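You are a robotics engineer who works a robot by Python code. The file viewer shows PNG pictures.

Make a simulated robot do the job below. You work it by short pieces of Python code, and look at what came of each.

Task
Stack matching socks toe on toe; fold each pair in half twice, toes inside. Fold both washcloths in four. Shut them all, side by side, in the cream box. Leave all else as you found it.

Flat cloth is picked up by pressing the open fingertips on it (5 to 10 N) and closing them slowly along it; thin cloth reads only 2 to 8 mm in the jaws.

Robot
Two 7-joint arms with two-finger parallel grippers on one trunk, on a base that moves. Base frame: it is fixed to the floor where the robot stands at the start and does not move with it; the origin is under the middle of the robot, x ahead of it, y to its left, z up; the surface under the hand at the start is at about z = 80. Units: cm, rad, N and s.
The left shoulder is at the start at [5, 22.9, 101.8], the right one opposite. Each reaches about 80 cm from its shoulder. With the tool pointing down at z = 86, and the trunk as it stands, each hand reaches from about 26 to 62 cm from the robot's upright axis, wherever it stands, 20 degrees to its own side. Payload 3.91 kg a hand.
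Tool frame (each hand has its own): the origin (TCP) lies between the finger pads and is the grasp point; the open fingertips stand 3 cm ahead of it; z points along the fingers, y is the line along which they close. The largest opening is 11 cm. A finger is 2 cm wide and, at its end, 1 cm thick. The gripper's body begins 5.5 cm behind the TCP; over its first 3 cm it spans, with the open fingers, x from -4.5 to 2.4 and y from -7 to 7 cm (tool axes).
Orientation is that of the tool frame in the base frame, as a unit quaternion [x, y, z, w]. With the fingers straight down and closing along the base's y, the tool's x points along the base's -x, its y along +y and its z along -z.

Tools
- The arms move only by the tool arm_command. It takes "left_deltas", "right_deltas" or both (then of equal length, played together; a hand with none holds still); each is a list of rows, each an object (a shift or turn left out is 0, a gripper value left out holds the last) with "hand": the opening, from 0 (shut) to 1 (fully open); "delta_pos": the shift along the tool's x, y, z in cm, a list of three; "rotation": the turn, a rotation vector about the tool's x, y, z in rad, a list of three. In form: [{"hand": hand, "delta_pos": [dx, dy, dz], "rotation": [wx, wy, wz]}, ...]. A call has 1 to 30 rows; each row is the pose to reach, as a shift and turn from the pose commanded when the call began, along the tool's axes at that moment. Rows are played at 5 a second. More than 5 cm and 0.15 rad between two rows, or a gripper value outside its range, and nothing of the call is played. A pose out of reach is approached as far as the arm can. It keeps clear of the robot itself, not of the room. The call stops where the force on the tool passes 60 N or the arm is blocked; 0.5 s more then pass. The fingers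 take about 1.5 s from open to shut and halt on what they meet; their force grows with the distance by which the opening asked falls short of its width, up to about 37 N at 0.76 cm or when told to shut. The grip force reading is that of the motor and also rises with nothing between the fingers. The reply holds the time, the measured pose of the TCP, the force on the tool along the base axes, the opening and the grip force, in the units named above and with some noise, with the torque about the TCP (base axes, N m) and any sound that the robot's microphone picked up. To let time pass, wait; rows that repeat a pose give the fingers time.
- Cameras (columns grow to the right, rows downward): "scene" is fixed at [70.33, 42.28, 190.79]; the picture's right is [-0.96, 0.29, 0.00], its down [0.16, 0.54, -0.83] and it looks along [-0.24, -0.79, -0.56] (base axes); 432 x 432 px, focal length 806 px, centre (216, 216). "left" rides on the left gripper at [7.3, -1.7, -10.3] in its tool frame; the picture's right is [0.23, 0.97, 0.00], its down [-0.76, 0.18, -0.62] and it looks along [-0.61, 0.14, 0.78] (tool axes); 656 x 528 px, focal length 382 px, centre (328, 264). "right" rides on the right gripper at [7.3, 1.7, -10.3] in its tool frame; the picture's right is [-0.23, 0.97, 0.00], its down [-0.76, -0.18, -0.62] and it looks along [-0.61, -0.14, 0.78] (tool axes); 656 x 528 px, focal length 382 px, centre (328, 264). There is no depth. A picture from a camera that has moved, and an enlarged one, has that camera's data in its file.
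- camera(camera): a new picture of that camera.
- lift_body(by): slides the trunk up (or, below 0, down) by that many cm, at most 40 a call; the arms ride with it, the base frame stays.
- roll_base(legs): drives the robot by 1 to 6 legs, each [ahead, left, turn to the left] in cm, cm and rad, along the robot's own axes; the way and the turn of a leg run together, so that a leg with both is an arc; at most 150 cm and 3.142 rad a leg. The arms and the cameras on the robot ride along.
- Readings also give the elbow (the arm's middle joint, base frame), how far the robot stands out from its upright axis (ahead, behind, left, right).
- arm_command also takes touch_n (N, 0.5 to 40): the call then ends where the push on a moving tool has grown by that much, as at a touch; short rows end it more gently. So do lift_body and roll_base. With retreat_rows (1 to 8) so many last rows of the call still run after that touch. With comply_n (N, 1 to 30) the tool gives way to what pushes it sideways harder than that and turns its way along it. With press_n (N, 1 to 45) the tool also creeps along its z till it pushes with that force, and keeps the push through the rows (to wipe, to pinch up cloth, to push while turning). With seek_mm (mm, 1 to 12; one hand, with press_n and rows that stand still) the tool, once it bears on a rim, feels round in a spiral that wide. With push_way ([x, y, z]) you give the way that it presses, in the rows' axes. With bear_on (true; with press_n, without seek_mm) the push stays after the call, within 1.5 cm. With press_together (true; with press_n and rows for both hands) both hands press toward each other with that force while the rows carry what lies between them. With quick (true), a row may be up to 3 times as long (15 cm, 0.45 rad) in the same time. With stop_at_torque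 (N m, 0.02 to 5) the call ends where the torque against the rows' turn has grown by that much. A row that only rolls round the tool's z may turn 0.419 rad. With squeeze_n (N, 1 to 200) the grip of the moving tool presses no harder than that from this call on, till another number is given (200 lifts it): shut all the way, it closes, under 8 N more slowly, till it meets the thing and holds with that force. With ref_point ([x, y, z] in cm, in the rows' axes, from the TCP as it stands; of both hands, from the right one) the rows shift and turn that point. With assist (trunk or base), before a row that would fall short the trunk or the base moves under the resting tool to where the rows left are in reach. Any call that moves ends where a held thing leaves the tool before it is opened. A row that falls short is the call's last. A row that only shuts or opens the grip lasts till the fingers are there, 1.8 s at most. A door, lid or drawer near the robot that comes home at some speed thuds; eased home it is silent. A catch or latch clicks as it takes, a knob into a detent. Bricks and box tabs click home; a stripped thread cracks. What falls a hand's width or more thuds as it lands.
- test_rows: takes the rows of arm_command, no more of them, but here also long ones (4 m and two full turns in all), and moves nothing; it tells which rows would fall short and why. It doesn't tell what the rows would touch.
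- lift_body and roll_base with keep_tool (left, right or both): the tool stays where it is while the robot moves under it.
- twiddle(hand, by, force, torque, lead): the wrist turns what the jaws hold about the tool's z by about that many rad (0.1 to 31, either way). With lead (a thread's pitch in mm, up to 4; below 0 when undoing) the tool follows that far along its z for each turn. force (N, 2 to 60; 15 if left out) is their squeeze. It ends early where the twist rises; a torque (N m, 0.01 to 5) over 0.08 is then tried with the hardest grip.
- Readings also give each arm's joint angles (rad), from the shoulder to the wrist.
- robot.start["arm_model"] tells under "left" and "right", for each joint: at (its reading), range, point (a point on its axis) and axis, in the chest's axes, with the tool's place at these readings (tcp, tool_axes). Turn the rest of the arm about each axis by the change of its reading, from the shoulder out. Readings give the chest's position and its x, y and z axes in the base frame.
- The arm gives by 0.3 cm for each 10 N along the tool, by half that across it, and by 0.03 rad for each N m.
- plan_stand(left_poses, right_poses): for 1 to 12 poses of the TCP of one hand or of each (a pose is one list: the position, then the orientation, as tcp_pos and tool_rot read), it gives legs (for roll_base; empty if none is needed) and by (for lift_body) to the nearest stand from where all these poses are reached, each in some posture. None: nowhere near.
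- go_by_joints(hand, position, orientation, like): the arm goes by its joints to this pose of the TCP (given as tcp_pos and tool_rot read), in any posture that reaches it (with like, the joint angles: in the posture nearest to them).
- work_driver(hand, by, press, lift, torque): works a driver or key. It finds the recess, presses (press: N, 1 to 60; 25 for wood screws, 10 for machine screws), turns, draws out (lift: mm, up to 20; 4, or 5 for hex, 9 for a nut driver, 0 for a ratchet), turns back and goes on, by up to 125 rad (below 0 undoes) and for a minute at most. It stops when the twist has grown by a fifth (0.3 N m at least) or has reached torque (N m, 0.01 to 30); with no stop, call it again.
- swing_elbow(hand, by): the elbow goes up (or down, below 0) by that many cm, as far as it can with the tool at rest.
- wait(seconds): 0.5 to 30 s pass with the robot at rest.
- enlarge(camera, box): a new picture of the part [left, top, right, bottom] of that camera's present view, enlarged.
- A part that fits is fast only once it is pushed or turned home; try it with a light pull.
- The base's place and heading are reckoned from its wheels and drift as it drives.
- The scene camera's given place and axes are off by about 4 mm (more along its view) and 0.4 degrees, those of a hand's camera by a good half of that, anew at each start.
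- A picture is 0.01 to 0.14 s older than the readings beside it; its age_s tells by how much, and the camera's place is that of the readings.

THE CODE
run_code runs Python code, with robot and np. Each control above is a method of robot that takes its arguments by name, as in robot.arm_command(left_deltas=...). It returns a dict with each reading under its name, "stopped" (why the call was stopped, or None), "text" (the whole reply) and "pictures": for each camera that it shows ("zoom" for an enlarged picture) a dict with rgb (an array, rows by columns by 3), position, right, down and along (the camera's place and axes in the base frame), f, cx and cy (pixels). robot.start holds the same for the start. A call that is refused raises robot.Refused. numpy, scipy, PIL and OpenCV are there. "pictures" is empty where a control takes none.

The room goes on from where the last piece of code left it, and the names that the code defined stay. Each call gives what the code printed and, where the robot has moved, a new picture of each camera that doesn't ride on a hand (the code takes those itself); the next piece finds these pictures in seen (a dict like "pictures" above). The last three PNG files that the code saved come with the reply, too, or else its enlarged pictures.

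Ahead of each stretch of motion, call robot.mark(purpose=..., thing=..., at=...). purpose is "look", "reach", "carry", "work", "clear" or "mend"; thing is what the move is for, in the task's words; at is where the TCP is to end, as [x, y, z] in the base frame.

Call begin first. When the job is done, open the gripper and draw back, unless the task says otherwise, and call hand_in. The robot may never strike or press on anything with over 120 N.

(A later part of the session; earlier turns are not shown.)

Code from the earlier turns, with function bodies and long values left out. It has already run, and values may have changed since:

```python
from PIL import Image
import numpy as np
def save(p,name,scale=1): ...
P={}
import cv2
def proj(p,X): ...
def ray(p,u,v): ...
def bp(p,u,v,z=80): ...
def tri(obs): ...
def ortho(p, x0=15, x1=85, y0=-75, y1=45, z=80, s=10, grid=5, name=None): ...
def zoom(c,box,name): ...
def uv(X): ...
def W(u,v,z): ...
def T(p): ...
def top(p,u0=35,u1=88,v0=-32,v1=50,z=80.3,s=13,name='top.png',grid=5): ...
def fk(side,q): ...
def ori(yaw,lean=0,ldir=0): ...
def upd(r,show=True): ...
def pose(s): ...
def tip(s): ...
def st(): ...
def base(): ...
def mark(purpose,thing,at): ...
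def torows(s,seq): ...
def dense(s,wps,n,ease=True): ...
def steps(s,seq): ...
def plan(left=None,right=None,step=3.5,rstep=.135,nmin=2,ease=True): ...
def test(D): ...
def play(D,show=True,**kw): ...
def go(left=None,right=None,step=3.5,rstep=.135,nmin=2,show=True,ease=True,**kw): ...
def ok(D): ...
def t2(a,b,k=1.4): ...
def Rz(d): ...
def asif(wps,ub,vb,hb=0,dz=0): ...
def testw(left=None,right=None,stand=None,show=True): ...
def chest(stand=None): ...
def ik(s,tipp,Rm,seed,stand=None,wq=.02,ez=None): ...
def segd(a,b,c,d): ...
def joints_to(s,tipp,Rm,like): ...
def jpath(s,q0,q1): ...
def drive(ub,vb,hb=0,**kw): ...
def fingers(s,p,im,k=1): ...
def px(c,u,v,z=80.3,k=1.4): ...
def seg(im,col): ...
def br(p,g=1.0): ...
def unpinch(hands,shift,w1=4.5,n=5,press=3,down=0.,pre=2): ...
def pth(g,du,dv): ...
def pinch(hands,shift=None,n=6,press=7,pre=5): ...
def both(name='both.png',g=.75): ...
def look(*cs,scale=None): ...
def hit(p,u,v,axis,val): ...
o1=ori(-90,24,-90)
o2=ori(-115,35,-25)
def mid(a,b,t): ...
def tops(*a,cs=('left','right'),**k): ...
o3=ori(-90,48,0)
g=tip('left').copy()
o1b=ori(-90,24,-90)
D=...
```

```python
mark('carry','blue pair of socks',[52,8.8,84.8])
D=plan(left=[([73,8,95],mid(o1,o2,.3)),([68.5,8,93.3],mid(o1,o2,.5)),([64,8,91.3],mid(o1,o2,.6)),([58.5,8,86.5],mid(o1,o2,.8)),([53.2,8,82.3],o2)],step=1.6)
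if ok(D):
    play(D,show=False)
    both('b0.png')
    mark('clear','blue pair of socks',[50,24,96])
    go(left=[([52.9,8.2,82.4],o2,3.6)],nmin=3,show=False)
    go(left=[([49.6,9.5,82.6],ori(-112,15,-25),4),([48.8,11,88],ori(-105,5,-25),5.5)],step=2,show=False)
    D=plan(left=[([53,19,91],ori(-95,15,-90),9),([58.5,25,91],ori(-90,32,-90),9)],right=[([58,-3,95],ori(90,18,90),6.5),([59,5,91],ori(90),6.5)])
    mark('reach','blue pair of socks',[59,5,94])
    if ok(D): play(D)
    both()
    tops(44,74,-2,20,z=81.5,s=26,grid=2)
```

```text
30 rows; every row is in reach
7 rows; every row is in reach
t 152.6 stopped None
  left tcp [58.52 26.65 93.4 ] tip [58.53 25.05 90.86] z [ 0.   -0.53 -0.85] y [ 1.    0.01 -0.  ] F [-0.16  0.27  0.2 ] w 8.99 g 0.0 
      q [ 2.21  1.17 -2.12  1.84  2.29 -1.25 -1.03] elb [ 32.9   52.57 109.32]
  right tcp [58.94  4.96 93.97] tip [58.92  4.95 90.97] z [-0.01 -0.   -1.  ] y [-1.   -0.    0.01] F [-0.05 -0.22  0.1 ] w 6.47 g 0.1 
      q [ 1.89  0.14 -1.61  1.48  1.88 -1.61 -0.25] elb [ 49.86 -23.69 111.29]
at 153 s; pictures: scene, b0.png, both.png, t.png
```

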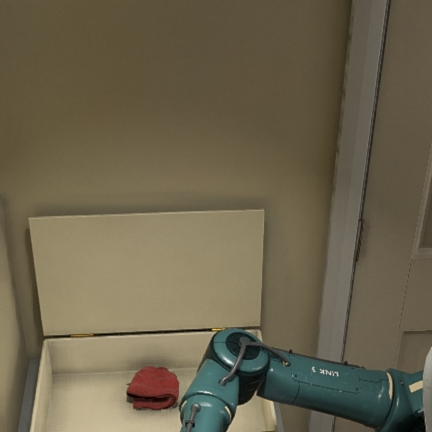

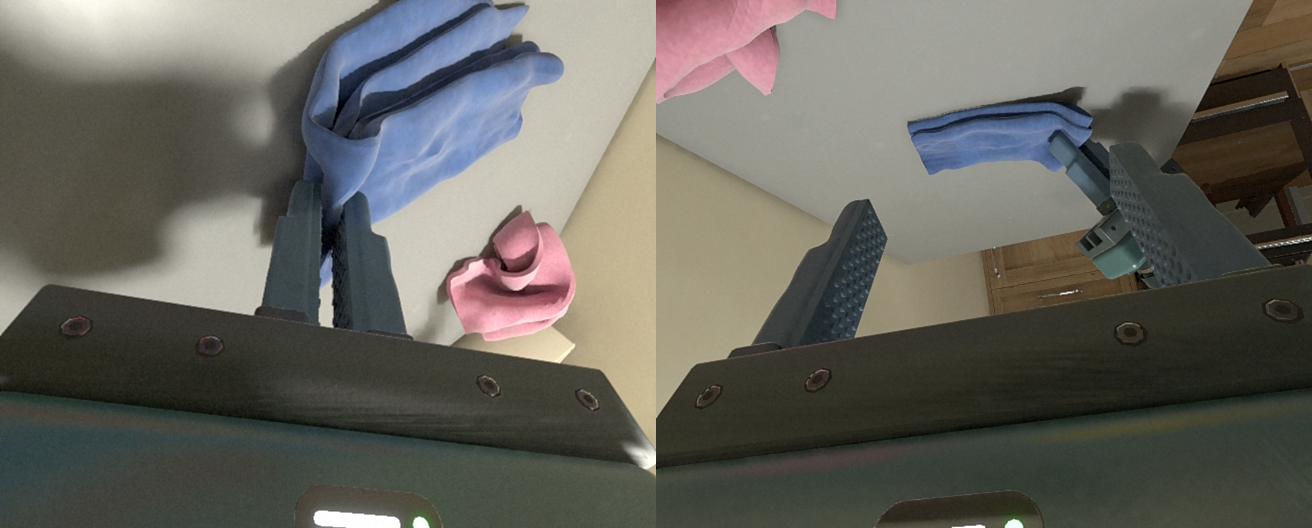

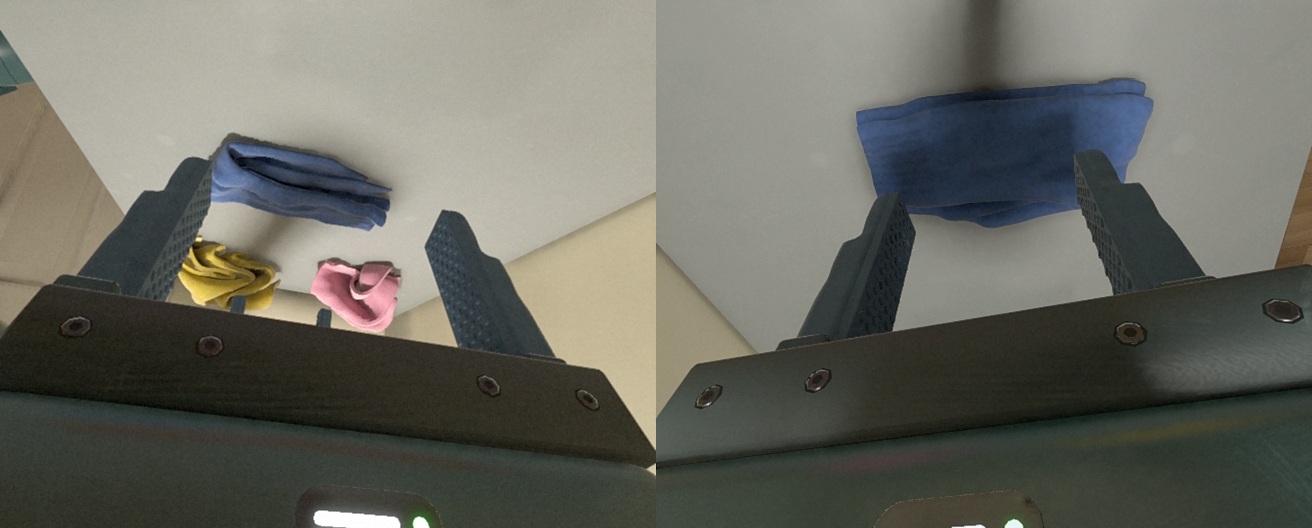

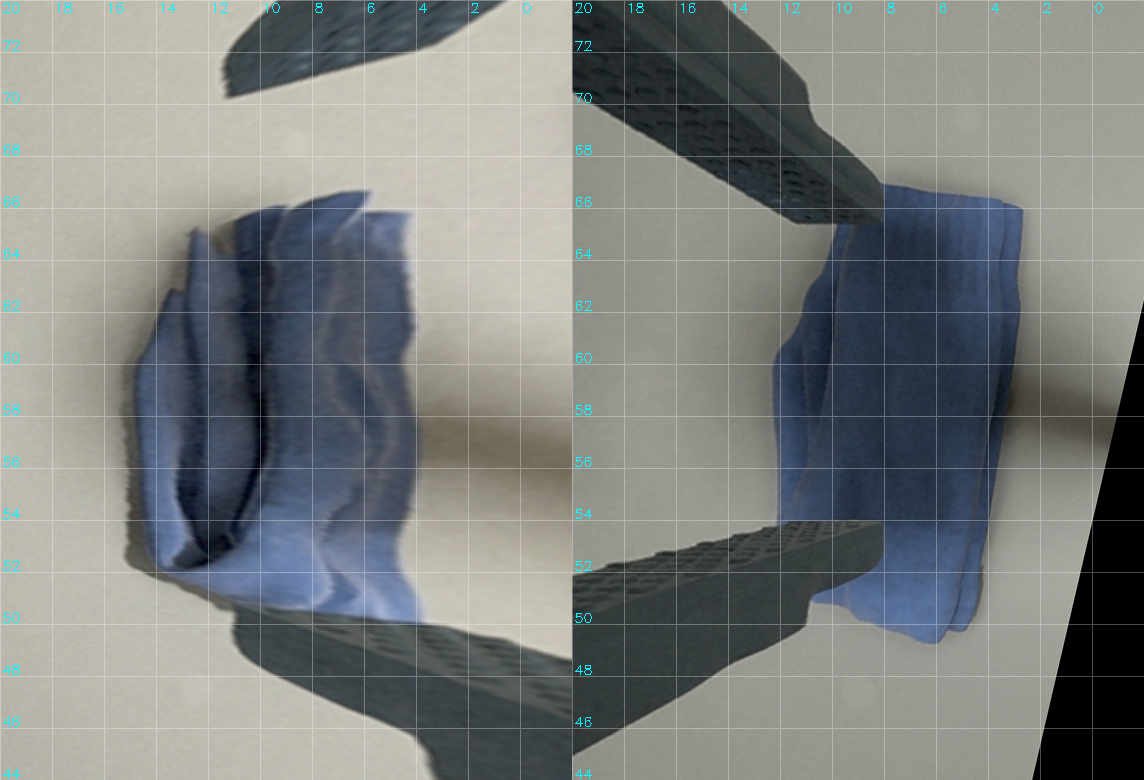

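```python
mark('reach','blue pair of socks',[57.9,8.5,83.8])
D=plan(right=[([57.9,8.3,86],ori(87),6.5),([57.9,8.5,81.8],ori(87),6.5)])
if ok(D):
    play(D,show=False)
    r=robot.arm_command(right_deltas=[{}]*6,press_n=7);upd(r,False)
    mark('work','blue pair of socks',[57.9,8.5,90])
    pinch(['right'],pre=1)
    a=robot.enlarge(camera='left',box=[200,120,420,270])['pictures']['zoom'];save(br(a,.5),'z0.png',1.2)
    g=tip('right').copy()
    go(right=[(g+[0,0,7],None,0)],step=1.5)
    a=robot.enlarge(camera='left',box=[180,130,420,330])['pictures']['zoom'];save(br(a,.5),'z1.png',1.2)
    both()
```

```text
4 rows; every row is in reach
t 158.7 stopped None
  left tcp [58.43 26.62 93.44] tip [58.44 25.02 90.9 ] z [ 0.   -0.53 -0.85] y [ 1.    0.01 -0.  ] F [ 0.28  0.58 -0.1 ] w 8.99 g 0.1 
      q [ 2.22  1.17 -2.12  1.84  2.29 -1.24 -1.02] elb [ 32.8   52.53 109.4 ]
  right tcp [57.86  8.62 84.01] tip [57.86  8.63 81.01] z [ 0.    0.01 -1.  ] y [-1.    0.05 -0.  ] F [-0.03  0.61  7.2 ] w 1.12 g 37.1 
      q [ 1.73  0.04 -1.72  1.49  1.74 -1.43 -0.11] elb [ 51.11 -20.62 106.62]
t 161.6 stopped None
  left tcp [58.46 26.63 93.42] tip [58.47 25.03 90.88] z [ 0.   -0.53 -0.85] y [ 1.    0.01 -0.  ] F [ 0.38  0.6  -0.1 ] w 8.99 g 0.1 
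      q [ 2.22  1.17 -2.12  1.84  2.29 -1.24 -1.02] elb [ 32.8   52.53 109.4 ]
  right tcp [57.91  8.58 90.68] tip [57.92  8.59 87.68] z [ 0.  0. -1.] y [-1.    0.05 -0.  ] F [ 0.   0.  -0.4] w 1.1 g 37.0 
      q [ 1.82  0.04 -1.62  1.45  1.82 -1.56 -0.13] elb [ 50.52 -20.66 109.51]
at 162 s; pictures: scene, z0.png, z1.png, both.png
```

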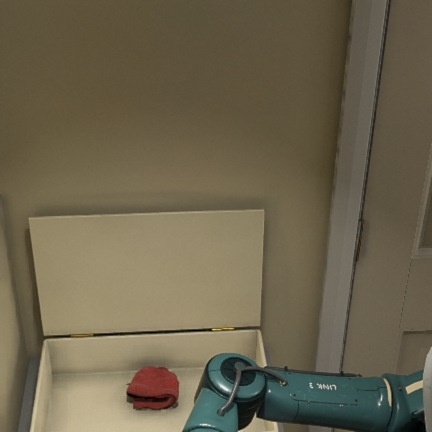

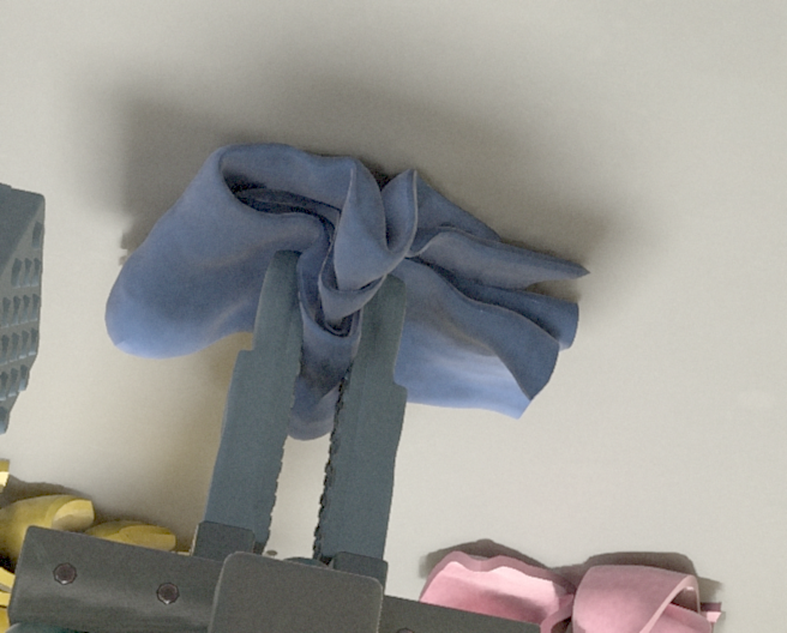

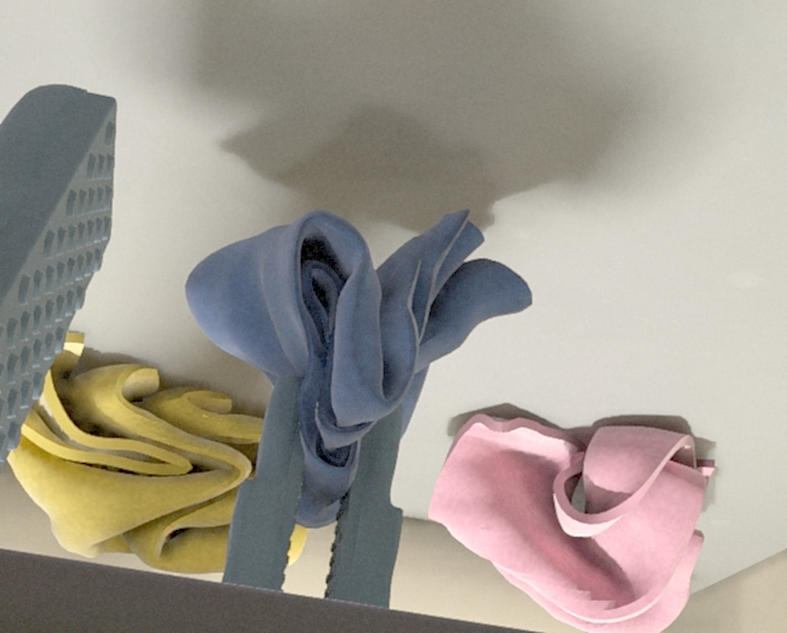

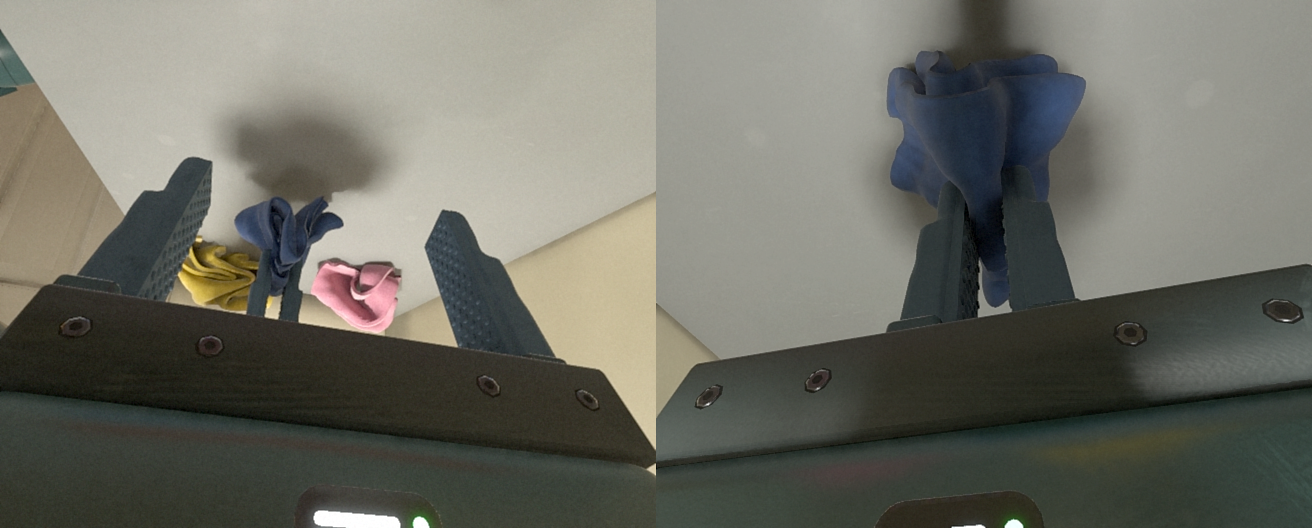

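```python
mark('carry','blue pair of socks',[57.8,-38,84.9])
D=plan(right=[([58.3,5,95.5],ori(72),0),([60,-15,98],ori(0)),([64,-33,97.5],ori(-75)),([66.5,-38,95.5],mid(ori(-90),o3,.4))])
if ok(D) and testw(right=[([60,-15,98],ori(0)),([64,-33,97.5],ori(-75)),([67,-38,87.5],o3),([60,-38,82.8],o3),([56,-38,84],ori(-90,30,0))]):
    play(D,show=False)
    a=robot.enlarge(camera='scene',box=[80,320,200,432])['pictures']['zoom'];save(br(a,.6),'z1.png',1.5)
    go(right=[([67,-38,91.5],mid(ori(-90),o3,.85)),([67,-38,87.5],o3),([64.5,-38,84.8],o3)],step=2.2,show=False)
    go(right=[([62,-38,83.5],o3),([60,-38,82.9],o3)],step=1,touch_n=6)
    look('right',scale=1.2)
    a=robot.enlarge(camera='scene',box=[90,340,220,432])['pictures']['zoom'];save(br(a,.6),'z0.png',1.8)
```

```text
30 rows; every row is in reach
None every row is in reach
t 174.5 stopped None
  left tcp [58.45 26.62 93.39] tip [58.46 25.03 90.85] z [ 0.   -0.53 -0.85] y [ 1.    0.01 -0.  ] F [ 0.18  0.55 -0.1 ] w 8.99 g 0.1 
      q [ 2.22  1.17 -2.12  1.84  2.29 -1.25 -1.02] elb [ 32.81  52.55 109.3 ]
  right tcp [ 57.71 -37.97  84.94] tip [ 59.93 -37.97  82.93] z [ 0.74 -0.   -0.67] y [ 0.67 -0.    0.74] F [1.45 0.84 0.9 ] w 1.07 g 36.6 
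      q [ 2.03  1.76 -2.15  2.28  0.9  -0.85  2.33] elb [ 16.93 -51.64  99.09]
at 175 s; pictures: scene, z1.png, right.png, z0.png
```

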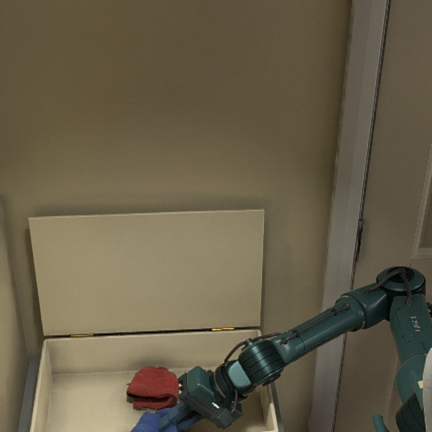

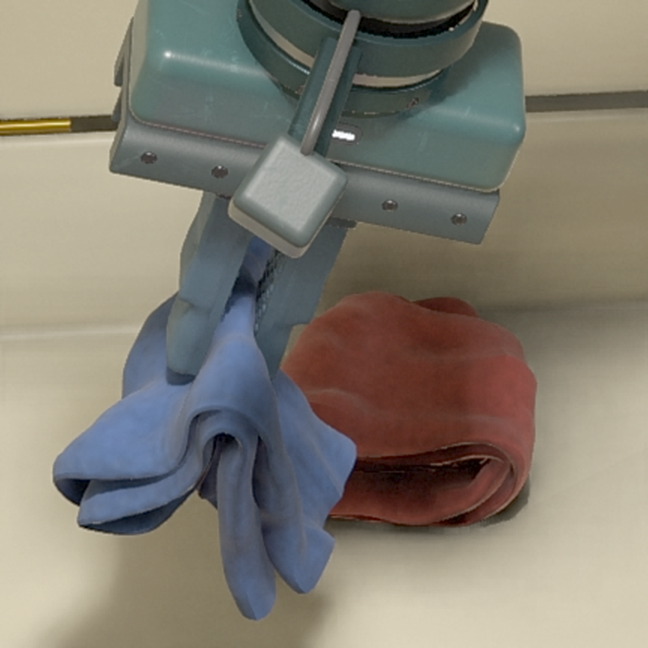

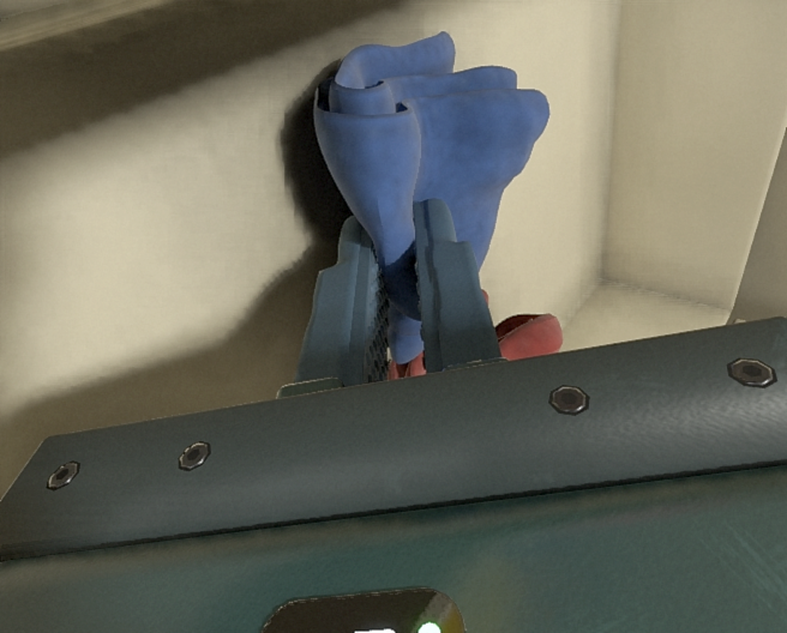

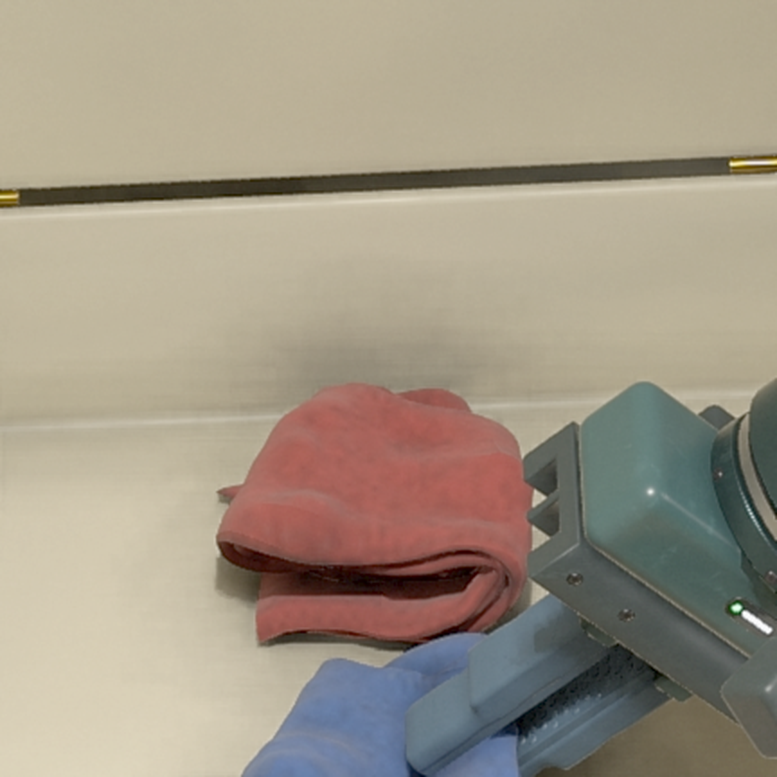

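```python
mark('clear','blue pair of socks',[58,-33,97])
go(right=[([60,-38,83.0],o3,3.2)],nmin=4,show=False)
D=plan(right=[([56.5,-38,84.2],ori(-90,40,0),3.2),([55,-38,87.5],ori(-90,22,0),3.2),([59,-33,94],ori(-90,0,0),9)],step=2.2)
if ok(D):
    play(D)
    look('right',scale=1.2)
    top(br(P['right'],.7),50,76,-58,-28,z=82,s=26,name='t.png',grid=2)
    a=robot.enlarge(camera='right',box=[220,30,460,260])['pictures']['zoom'];save(br(a,.6),'z0.png',1.3)
```

```text
12 rows; every row is in reach
t 179.0 stopped None
  left tcp [58.46 26.61 93.43] tip [58.47 25.02 90.89] z [ 0.   -0.53 -0.85] y [ 1.    0.01 -0.  ] F [0.01 0.41 0.1 ] w 8.99 g 0.0 
      q [ 2.22  1.17 -2.12  1.84  2.29 -1.25 -1.02] elb [ 32.81  52.55 109.3 ]
  right tcp [ 58.86 -33.02  97.1 ] tip [ 58.89 -33.01  94.1 ] z [ 0.01  0.   -1.  ] y [1.   0.01 0.01] F [ 0.12 -0.08  0.  ] w 8.98 g 0.0 
      q [ 2.13  1.11 -1.84  1.73  1.85 -1.76  2.16] elb [ 33.52 -47.97 109.59]
at 179 s; pictures: scene, right.png, t.png, z0.png
```

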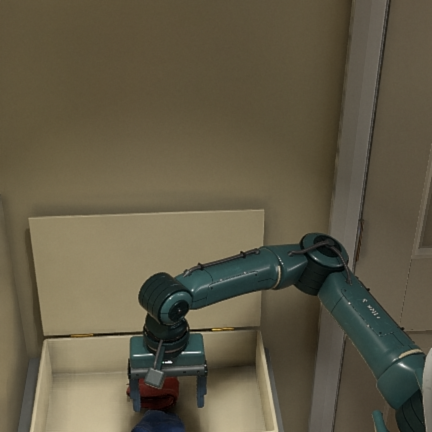

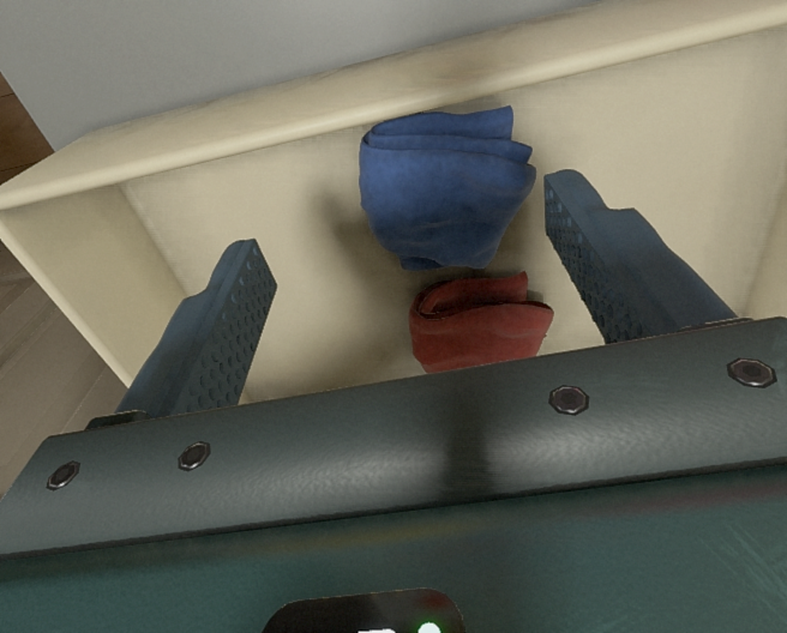

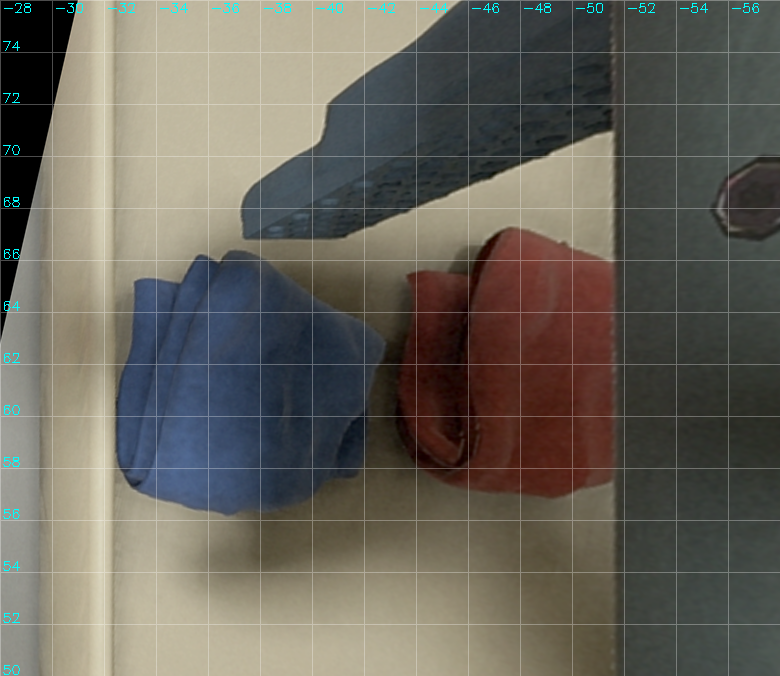

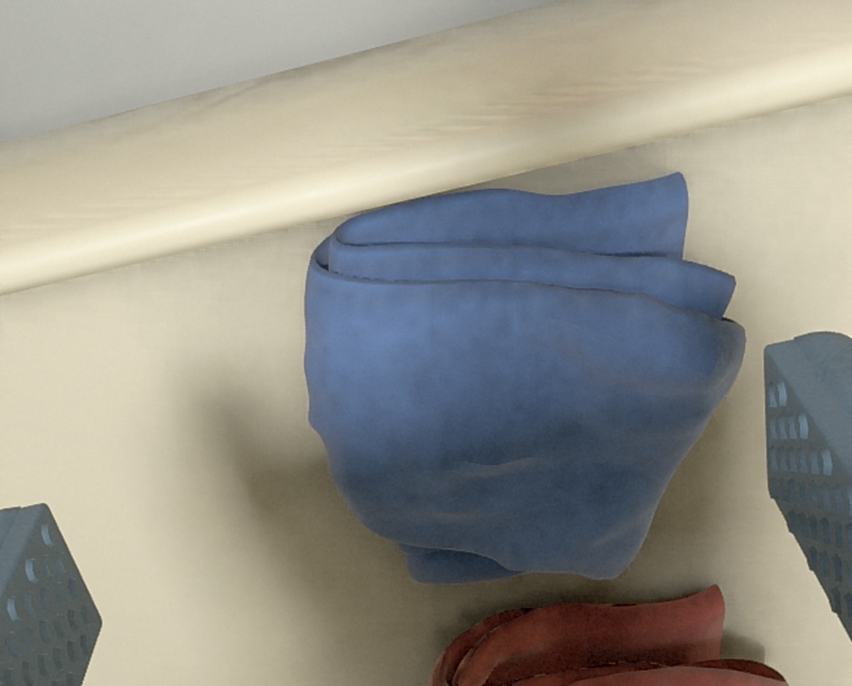

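```python
mark('reach','pink washcloth',[64,-22,100])
D=plan(right=[([61,-27,97],ori(-50),7),([64,-22,97],ori(5),5)],left=[([62,8,94],ori(-75,15,-75),7),([63,-2,95],ori(-55,8,-55),5)])
if ok(D):
    play(D)
    look('left','right',scale=1.4)
    tops(54,86,-32,2,z=81,s=20,grid=2)
```

```text
16 rows; every row is in reach
t 182.9 stopped None
  left tcp [62.56 -1.73 97.91] tip [62.78 -2.07 94.94] z [ 0.08 -0.11 -0.99] y [ 0.82  0.57 -0.  ] F [0.37 0.19 0.  ] w 4.99 g 0.1 
      q [ 2.27  0.09 -2.07  1.4   2.34 -1.24  0.09] elb [ 45.18  25.51 121.2 ]
  right tcp [ 64.13 -21.98  99.93] tip [ 64.11 -21.99  96.93] z [-0.01 -0.   -1.  ] y [-0.09  1.   -0.  ] F [-0.08 -0.12  0.2 ] w 4.98 g 0.0 
      q [ 2.01  0.75 -1.67  1.52  1.88 -1.8   0.69] elb [ 41.97 -40.93 111.8 ]
at 183 s; pictures: scene, left.png, right.png, t.png
```

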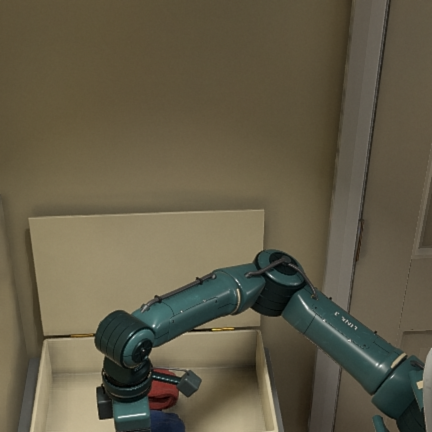

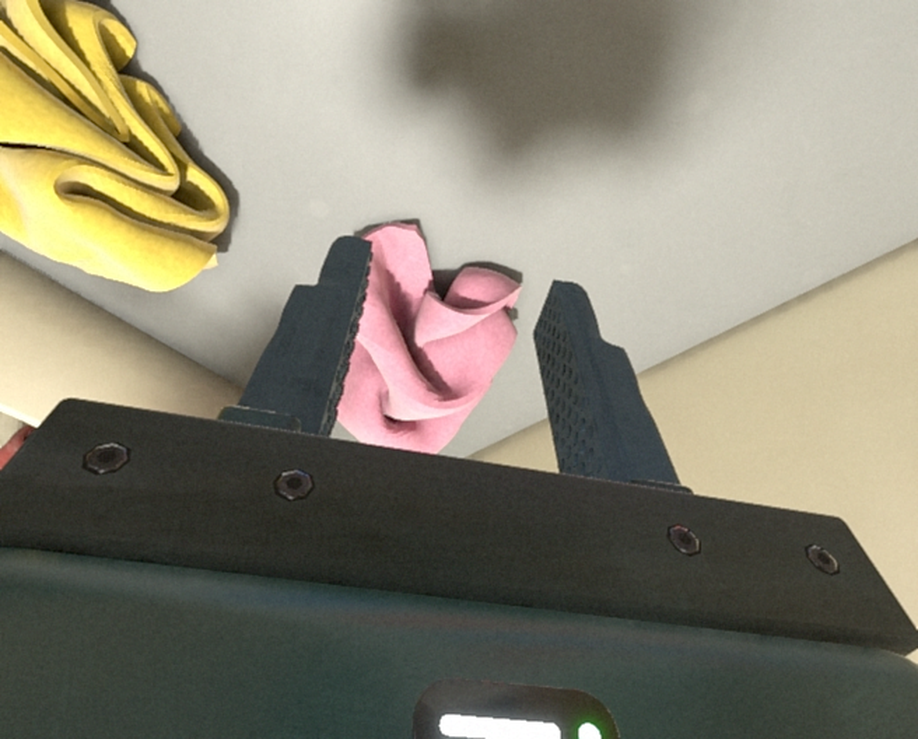

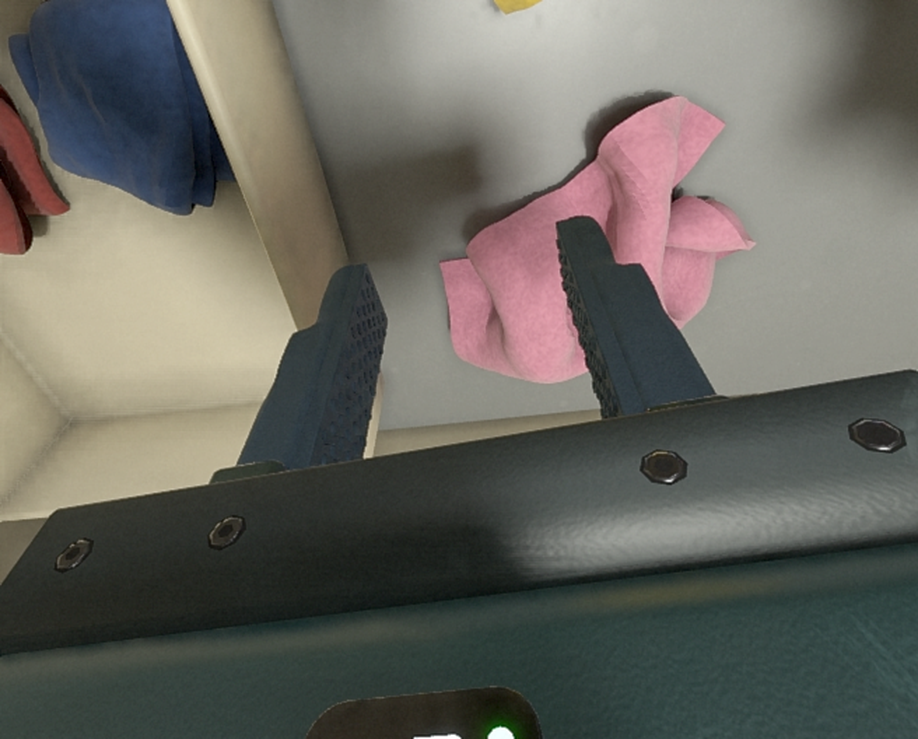

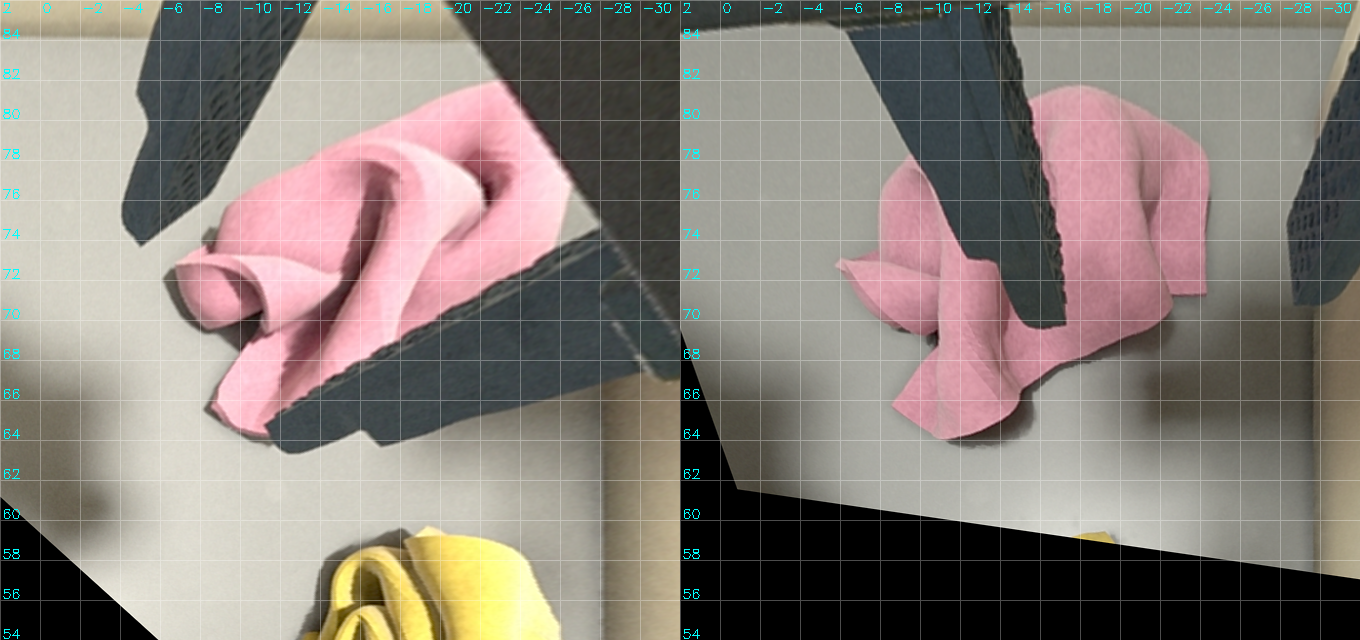

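```python
zl=robot.enlarge(camera='left',box=[230,140,400,290])['pictures']['zoom'];save(br(zl,1.2),'z0.png',1.4)
zr=robot.enlarge(camera='right',box=[300,50,550,280])['pictures']['zoom'];save(br(zr,.9),'z1.png',1.4)
zy=robot.enlarge(camera='left',box=[0,0,220,230])['pictures']['zoom'];save(br(zy,1.1),'z2.png',1.4)
```

```text
at 183 s; pictures: z0.png, z1.png, z2.png
```

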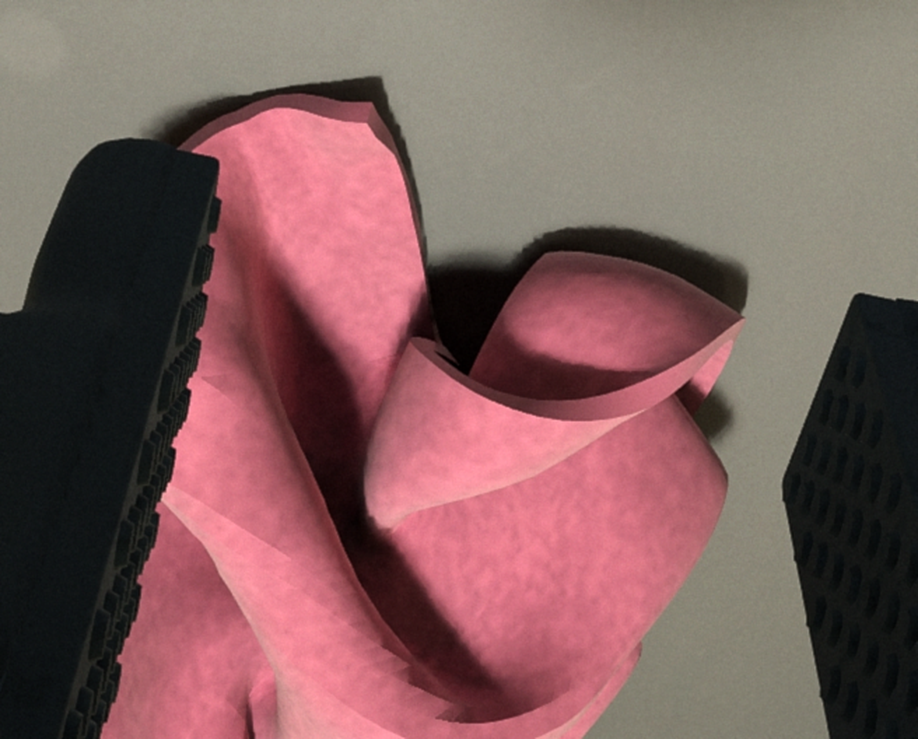

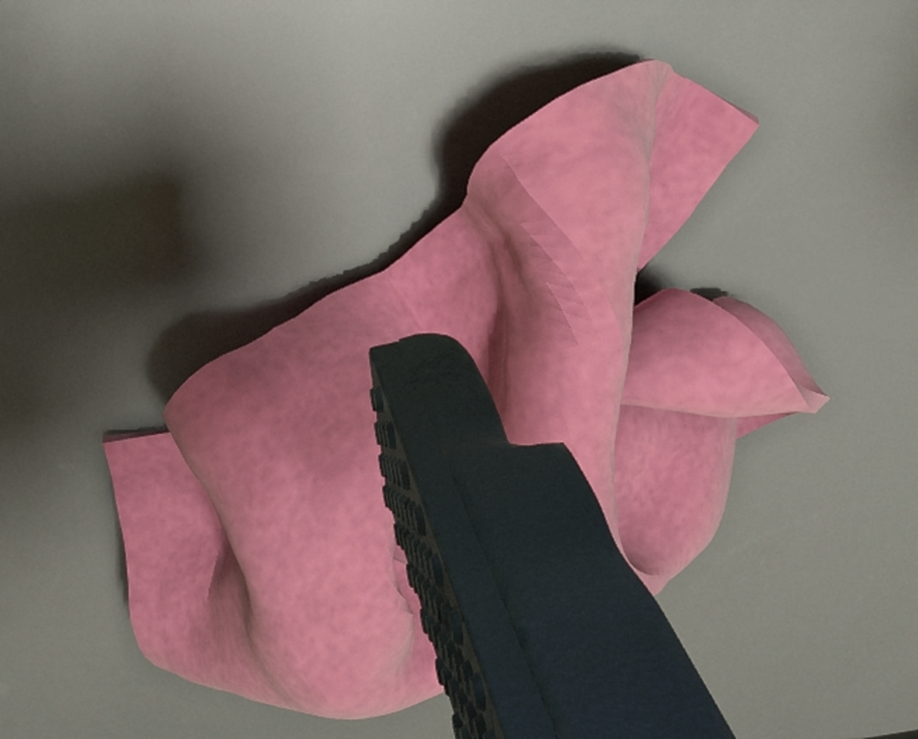

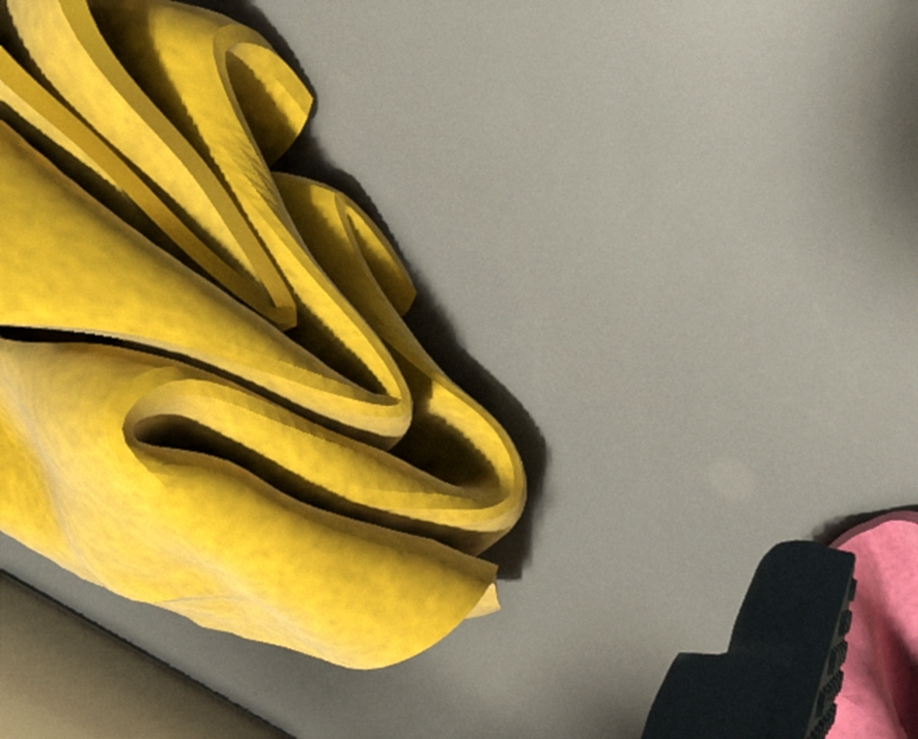

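```python
print('B',tri([(T(zl),372/1.4,112/1.4),(T(zr),758/1.4,122/1.4)]),'A',uv(bp(zr,105/1.4,441/1.4,80.5)),uv(bp(zr,130/1.4,620/1.4,80.5)))
print('B edge L',uv(bp(zl,372/1.4,118/1.4,80.5)),uv(bp(zl,425/1.4,280/1.4,80.5)),'R',uv(bp(zr,758/1.4,122/1.4,80.5)),uv(bp(zr,640/1.4,268/1.4,80.5)))
oL=ori(-120,18,-120);oR=ori(90,8,90)
mark('reach','pink washcloth',[68,-9.5,88])
D=plan(left=[([66,-5,91],mid(pose('left')[1],oL,.7),4),([68,-9,85],oL,4)],right=[([70,-23.5,93],ori(65),4),([73.8,-24.3,86],oR,4)])
if ok(D):
    play(D)
    look('left','right',scale=1.4)
    tops(60,84,-30,-2,z=80.5,s=24,grid=2)
```

```text
B (array([65.69, -8.64, 81.06]), [array([-1.9, -2.1]), array([-0. ,  2.2])]) A [ 71.52 -24.31  80.5 ] [ 77.36 -24.54  80.5 ]
B edge L [66.04 -9.01 80.5 ] [ 68.86 -10.6   80.5 ] R [65.8  -8.41 80.5 ] [ 68.81 -10.71  80.5 ]
14 rows; every row is in reach
t 186.1 stopped None
  left tcp [68.56 -8.12 87.87] tip [68.09 -8.93 85.02] z [-0.16 -0.27 -0.95] y [ 0.87 -0.5  -0.  ] F [0.03 0.31 0.  ] w 3.98 g 0.0 
      q [ 1.77 -0.12 -1.85  0.78  2.22 -1.4  -1.25] elb [ 50.9   18.81 107.3 ]
  right tcp [ 73.76 -24.74  88.94] tip [ 73.78 -24.32  85.97] z [ 0.    0.14 -0.99] y [-1. -0. -0.] F [0.56 0.23 0.1 ] w 3.98 g 0.0 
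      q [ 1.7   0.65 -1.61  1.11  1.77 -1.59 -1.12] elb [ 45.86 -38.53 105.11]
at 186 s; pictures: scene, left.png, right.png, t.png
```

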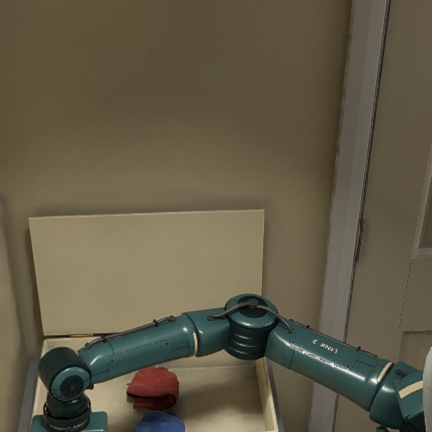

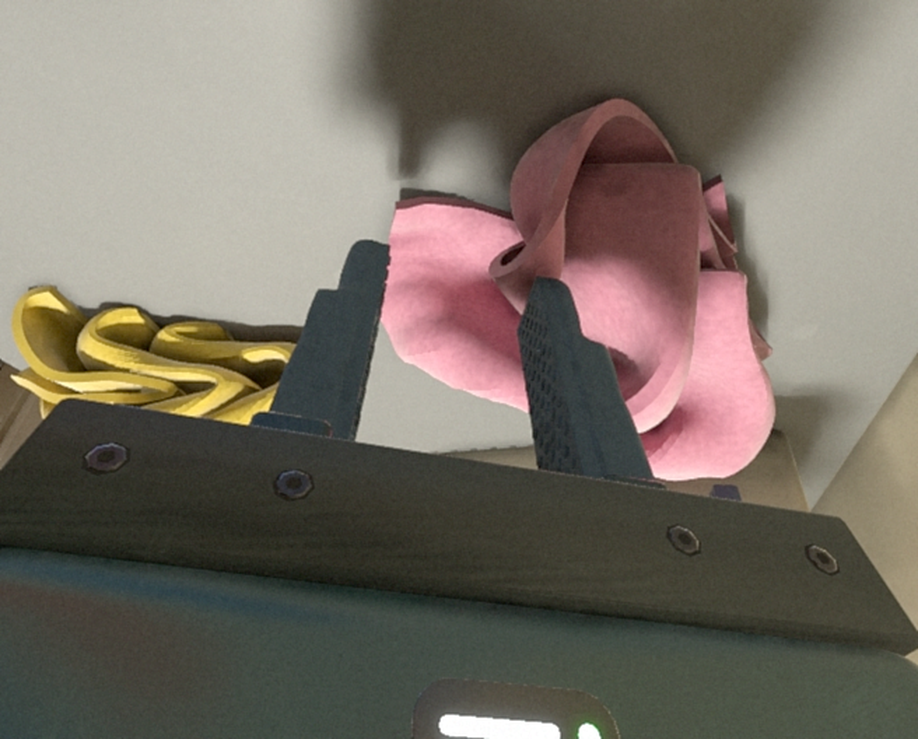

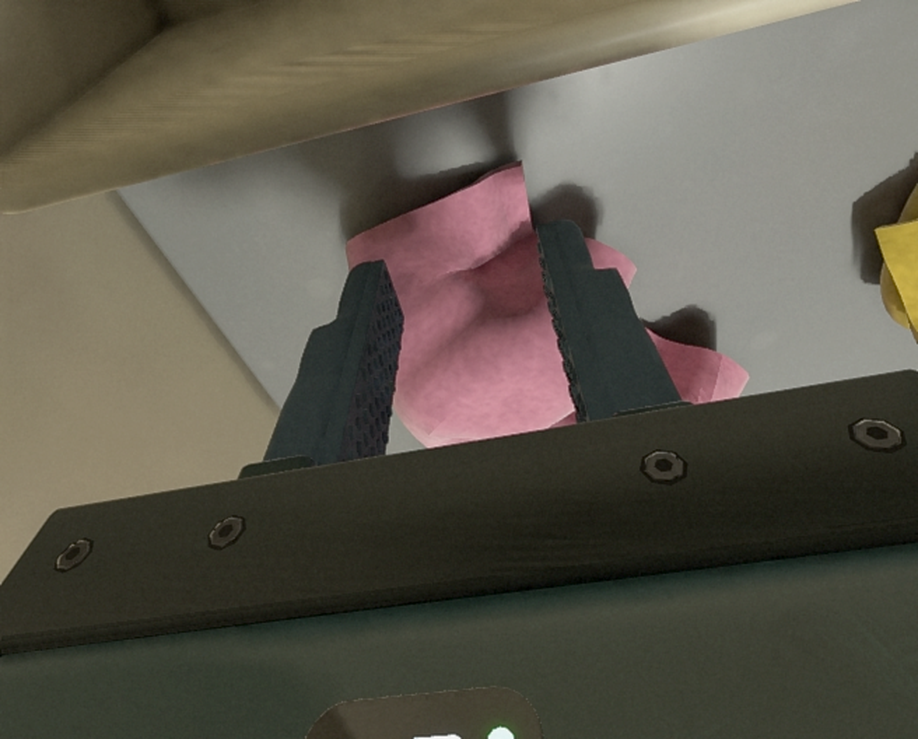

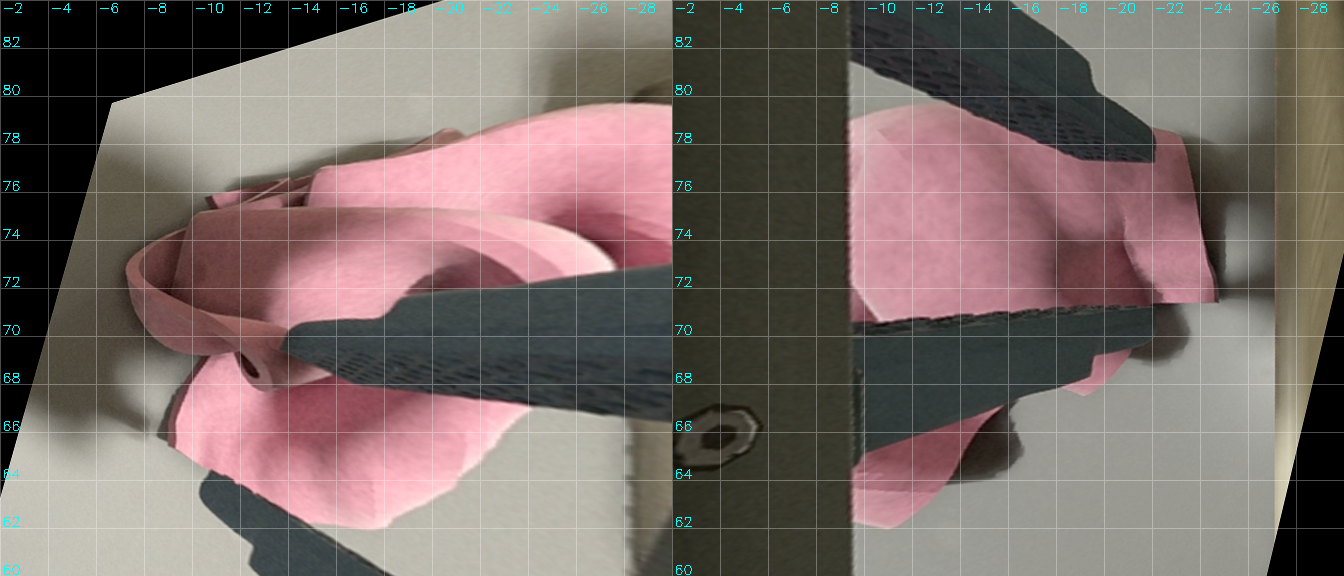

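```python
Lc=T(P['left']);Rc=T(P['right'])
print('curl',tri([(T(zl),415/1.4,343/1.4),(Lc,505/1.4,262/1.4)]))
print('curl low',tri([(T(zl),372/1.4,505/1.4),(Lc,528/1.4,318/1.4)]))
print('B',tri([(T(zl),372/1.4,112/1.4),(Lc,396/1.4,205/1.4)]))
print('A',tri([(T(zr),105/1.4,441/1.4),(Rc,521/1.4,165/1.4)]))
def overlay(c,s,tipp,Rm,w,name,box=None):
    p=P[c] if box is None else robot.enlarge(camera=c,box=box)['pictures']['zoom'];im=br(p,.8)['rgb'].copy();q=T(p)
    for sg in(-1,1):
        pts=[np.array(tipp)+Rm@np.array([x,sg*y,0]) for x,y in[(-1,w/2),(1,w/2),(1,w/2+1),(-1,w/2+1)]]
        cv2.polylines(im,[np.round(proj(q,np.array(pts))).astype(np.int32)],True,(0,255,0),1)
    Image.fromarray(im).save(name)
overlay('left','left',[66.4,-10.4,80.6],oL,3.6,'z0.png',[230,90,450,300])
overlay('right','right',[73.3,-23.4,80.5],oR,3.8,'z1.png',[220,70,440,280])
```

```text
curl (array([ 68.85, -10.7 ,  82.36]), [array([-1.7,  5. ]), array([-1.2, -2.3])])
curl low (array([ 69.54, -12.04,  84.24]), [array([  3.1, -11.4]), array([2.8, 5.3])])
B (array([65.71, -8.59, 81.21]), [array([-0.3,  0.7]), array([-0.2, -0.3])])
A (array([ 71.52, -24.42,  80.27]), [array([-2.5, -2.5]), array([-1.7,  2.4])])
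at 186 s; pictures: z0.png, z1.png
```

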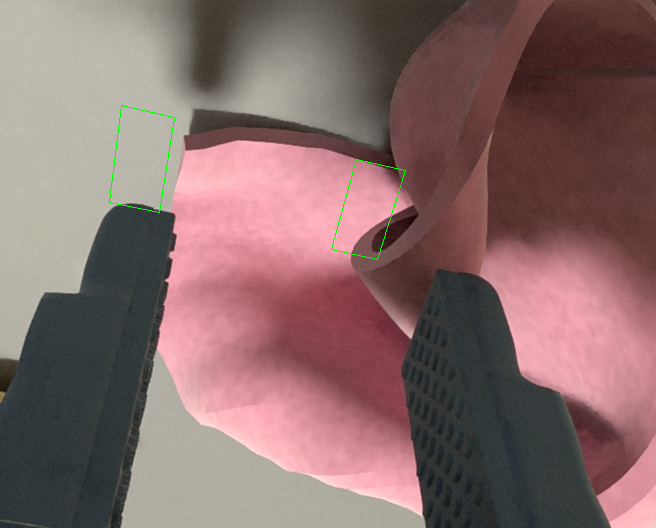

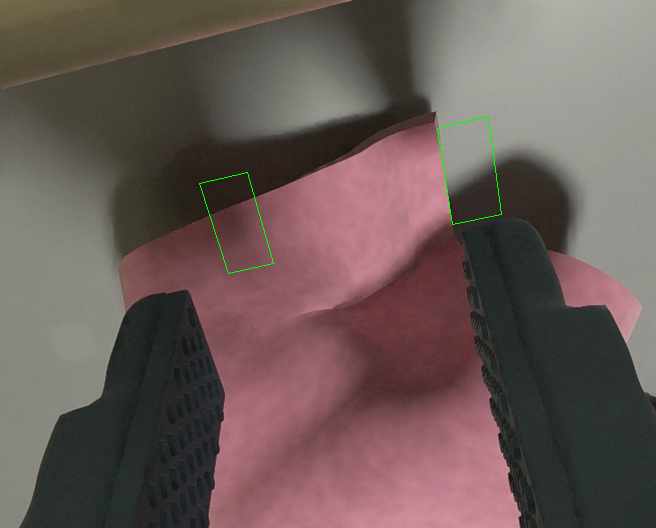

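```python
e2=np.array([.85,-.53,0]);cB=np.array([66.9,-10.6,0]);cA=np.array([73.8,-23.5,0])
mark('reach','pink washcloth',cB+[0,0,83.4])
D=plan(left=[(cB-1.4*e2+[.3,.5,83.4],oL,3.2),(cB-1.3*e2+[.1,.3,82.1],oL,3.2),(cB+[.15,.25,81.7],oL,3.2)],right=[(cA+[0,-.6,84],oR,3.4),(cA+[0,-.3,82.3],oR,3.4),(cA+[0,-.15,81.6],oR,3.4)],step=1)
if ok(D):
    play(D,show=False)
    r=robot.arm_command(left_deltas=[{}]*7,right_deltas=[{}]*7,press_n=6);upd(r)
    both()
```

```text
7 rows; every row is in reach
t 190.2 stopped None
  left tcp [67.33 -9.88 83.6 ] tip [ 66.89 -10.69  80.75] z [-0.15 -0.27 -0.95] y [ 0.87 -0.5   0.01] F [0.28 0.58 3.3 ] w 3.19 g 0.1 
      q [ 1.71 -0.15 -1.89  0.83  2.2  -1.3  -1.22] elb [ 51.06  18.12 105.4 ]
  right tcp [ 73.85 -23.99  83.55] tip [ 73.85 -23.58  80.58] z [-0.    0.14 -0.99] y [-1.  0.  0.] F [ 0.35 -0.64  4.8 ] w 3.37 g 0.0 
      q [ 1.6   0.64 -1.61  1.12  1.72 -1.5  -1.11] elb [ 46.19 -38.26 102.6 ]
at 192 s; pictures: scene, both.png
```

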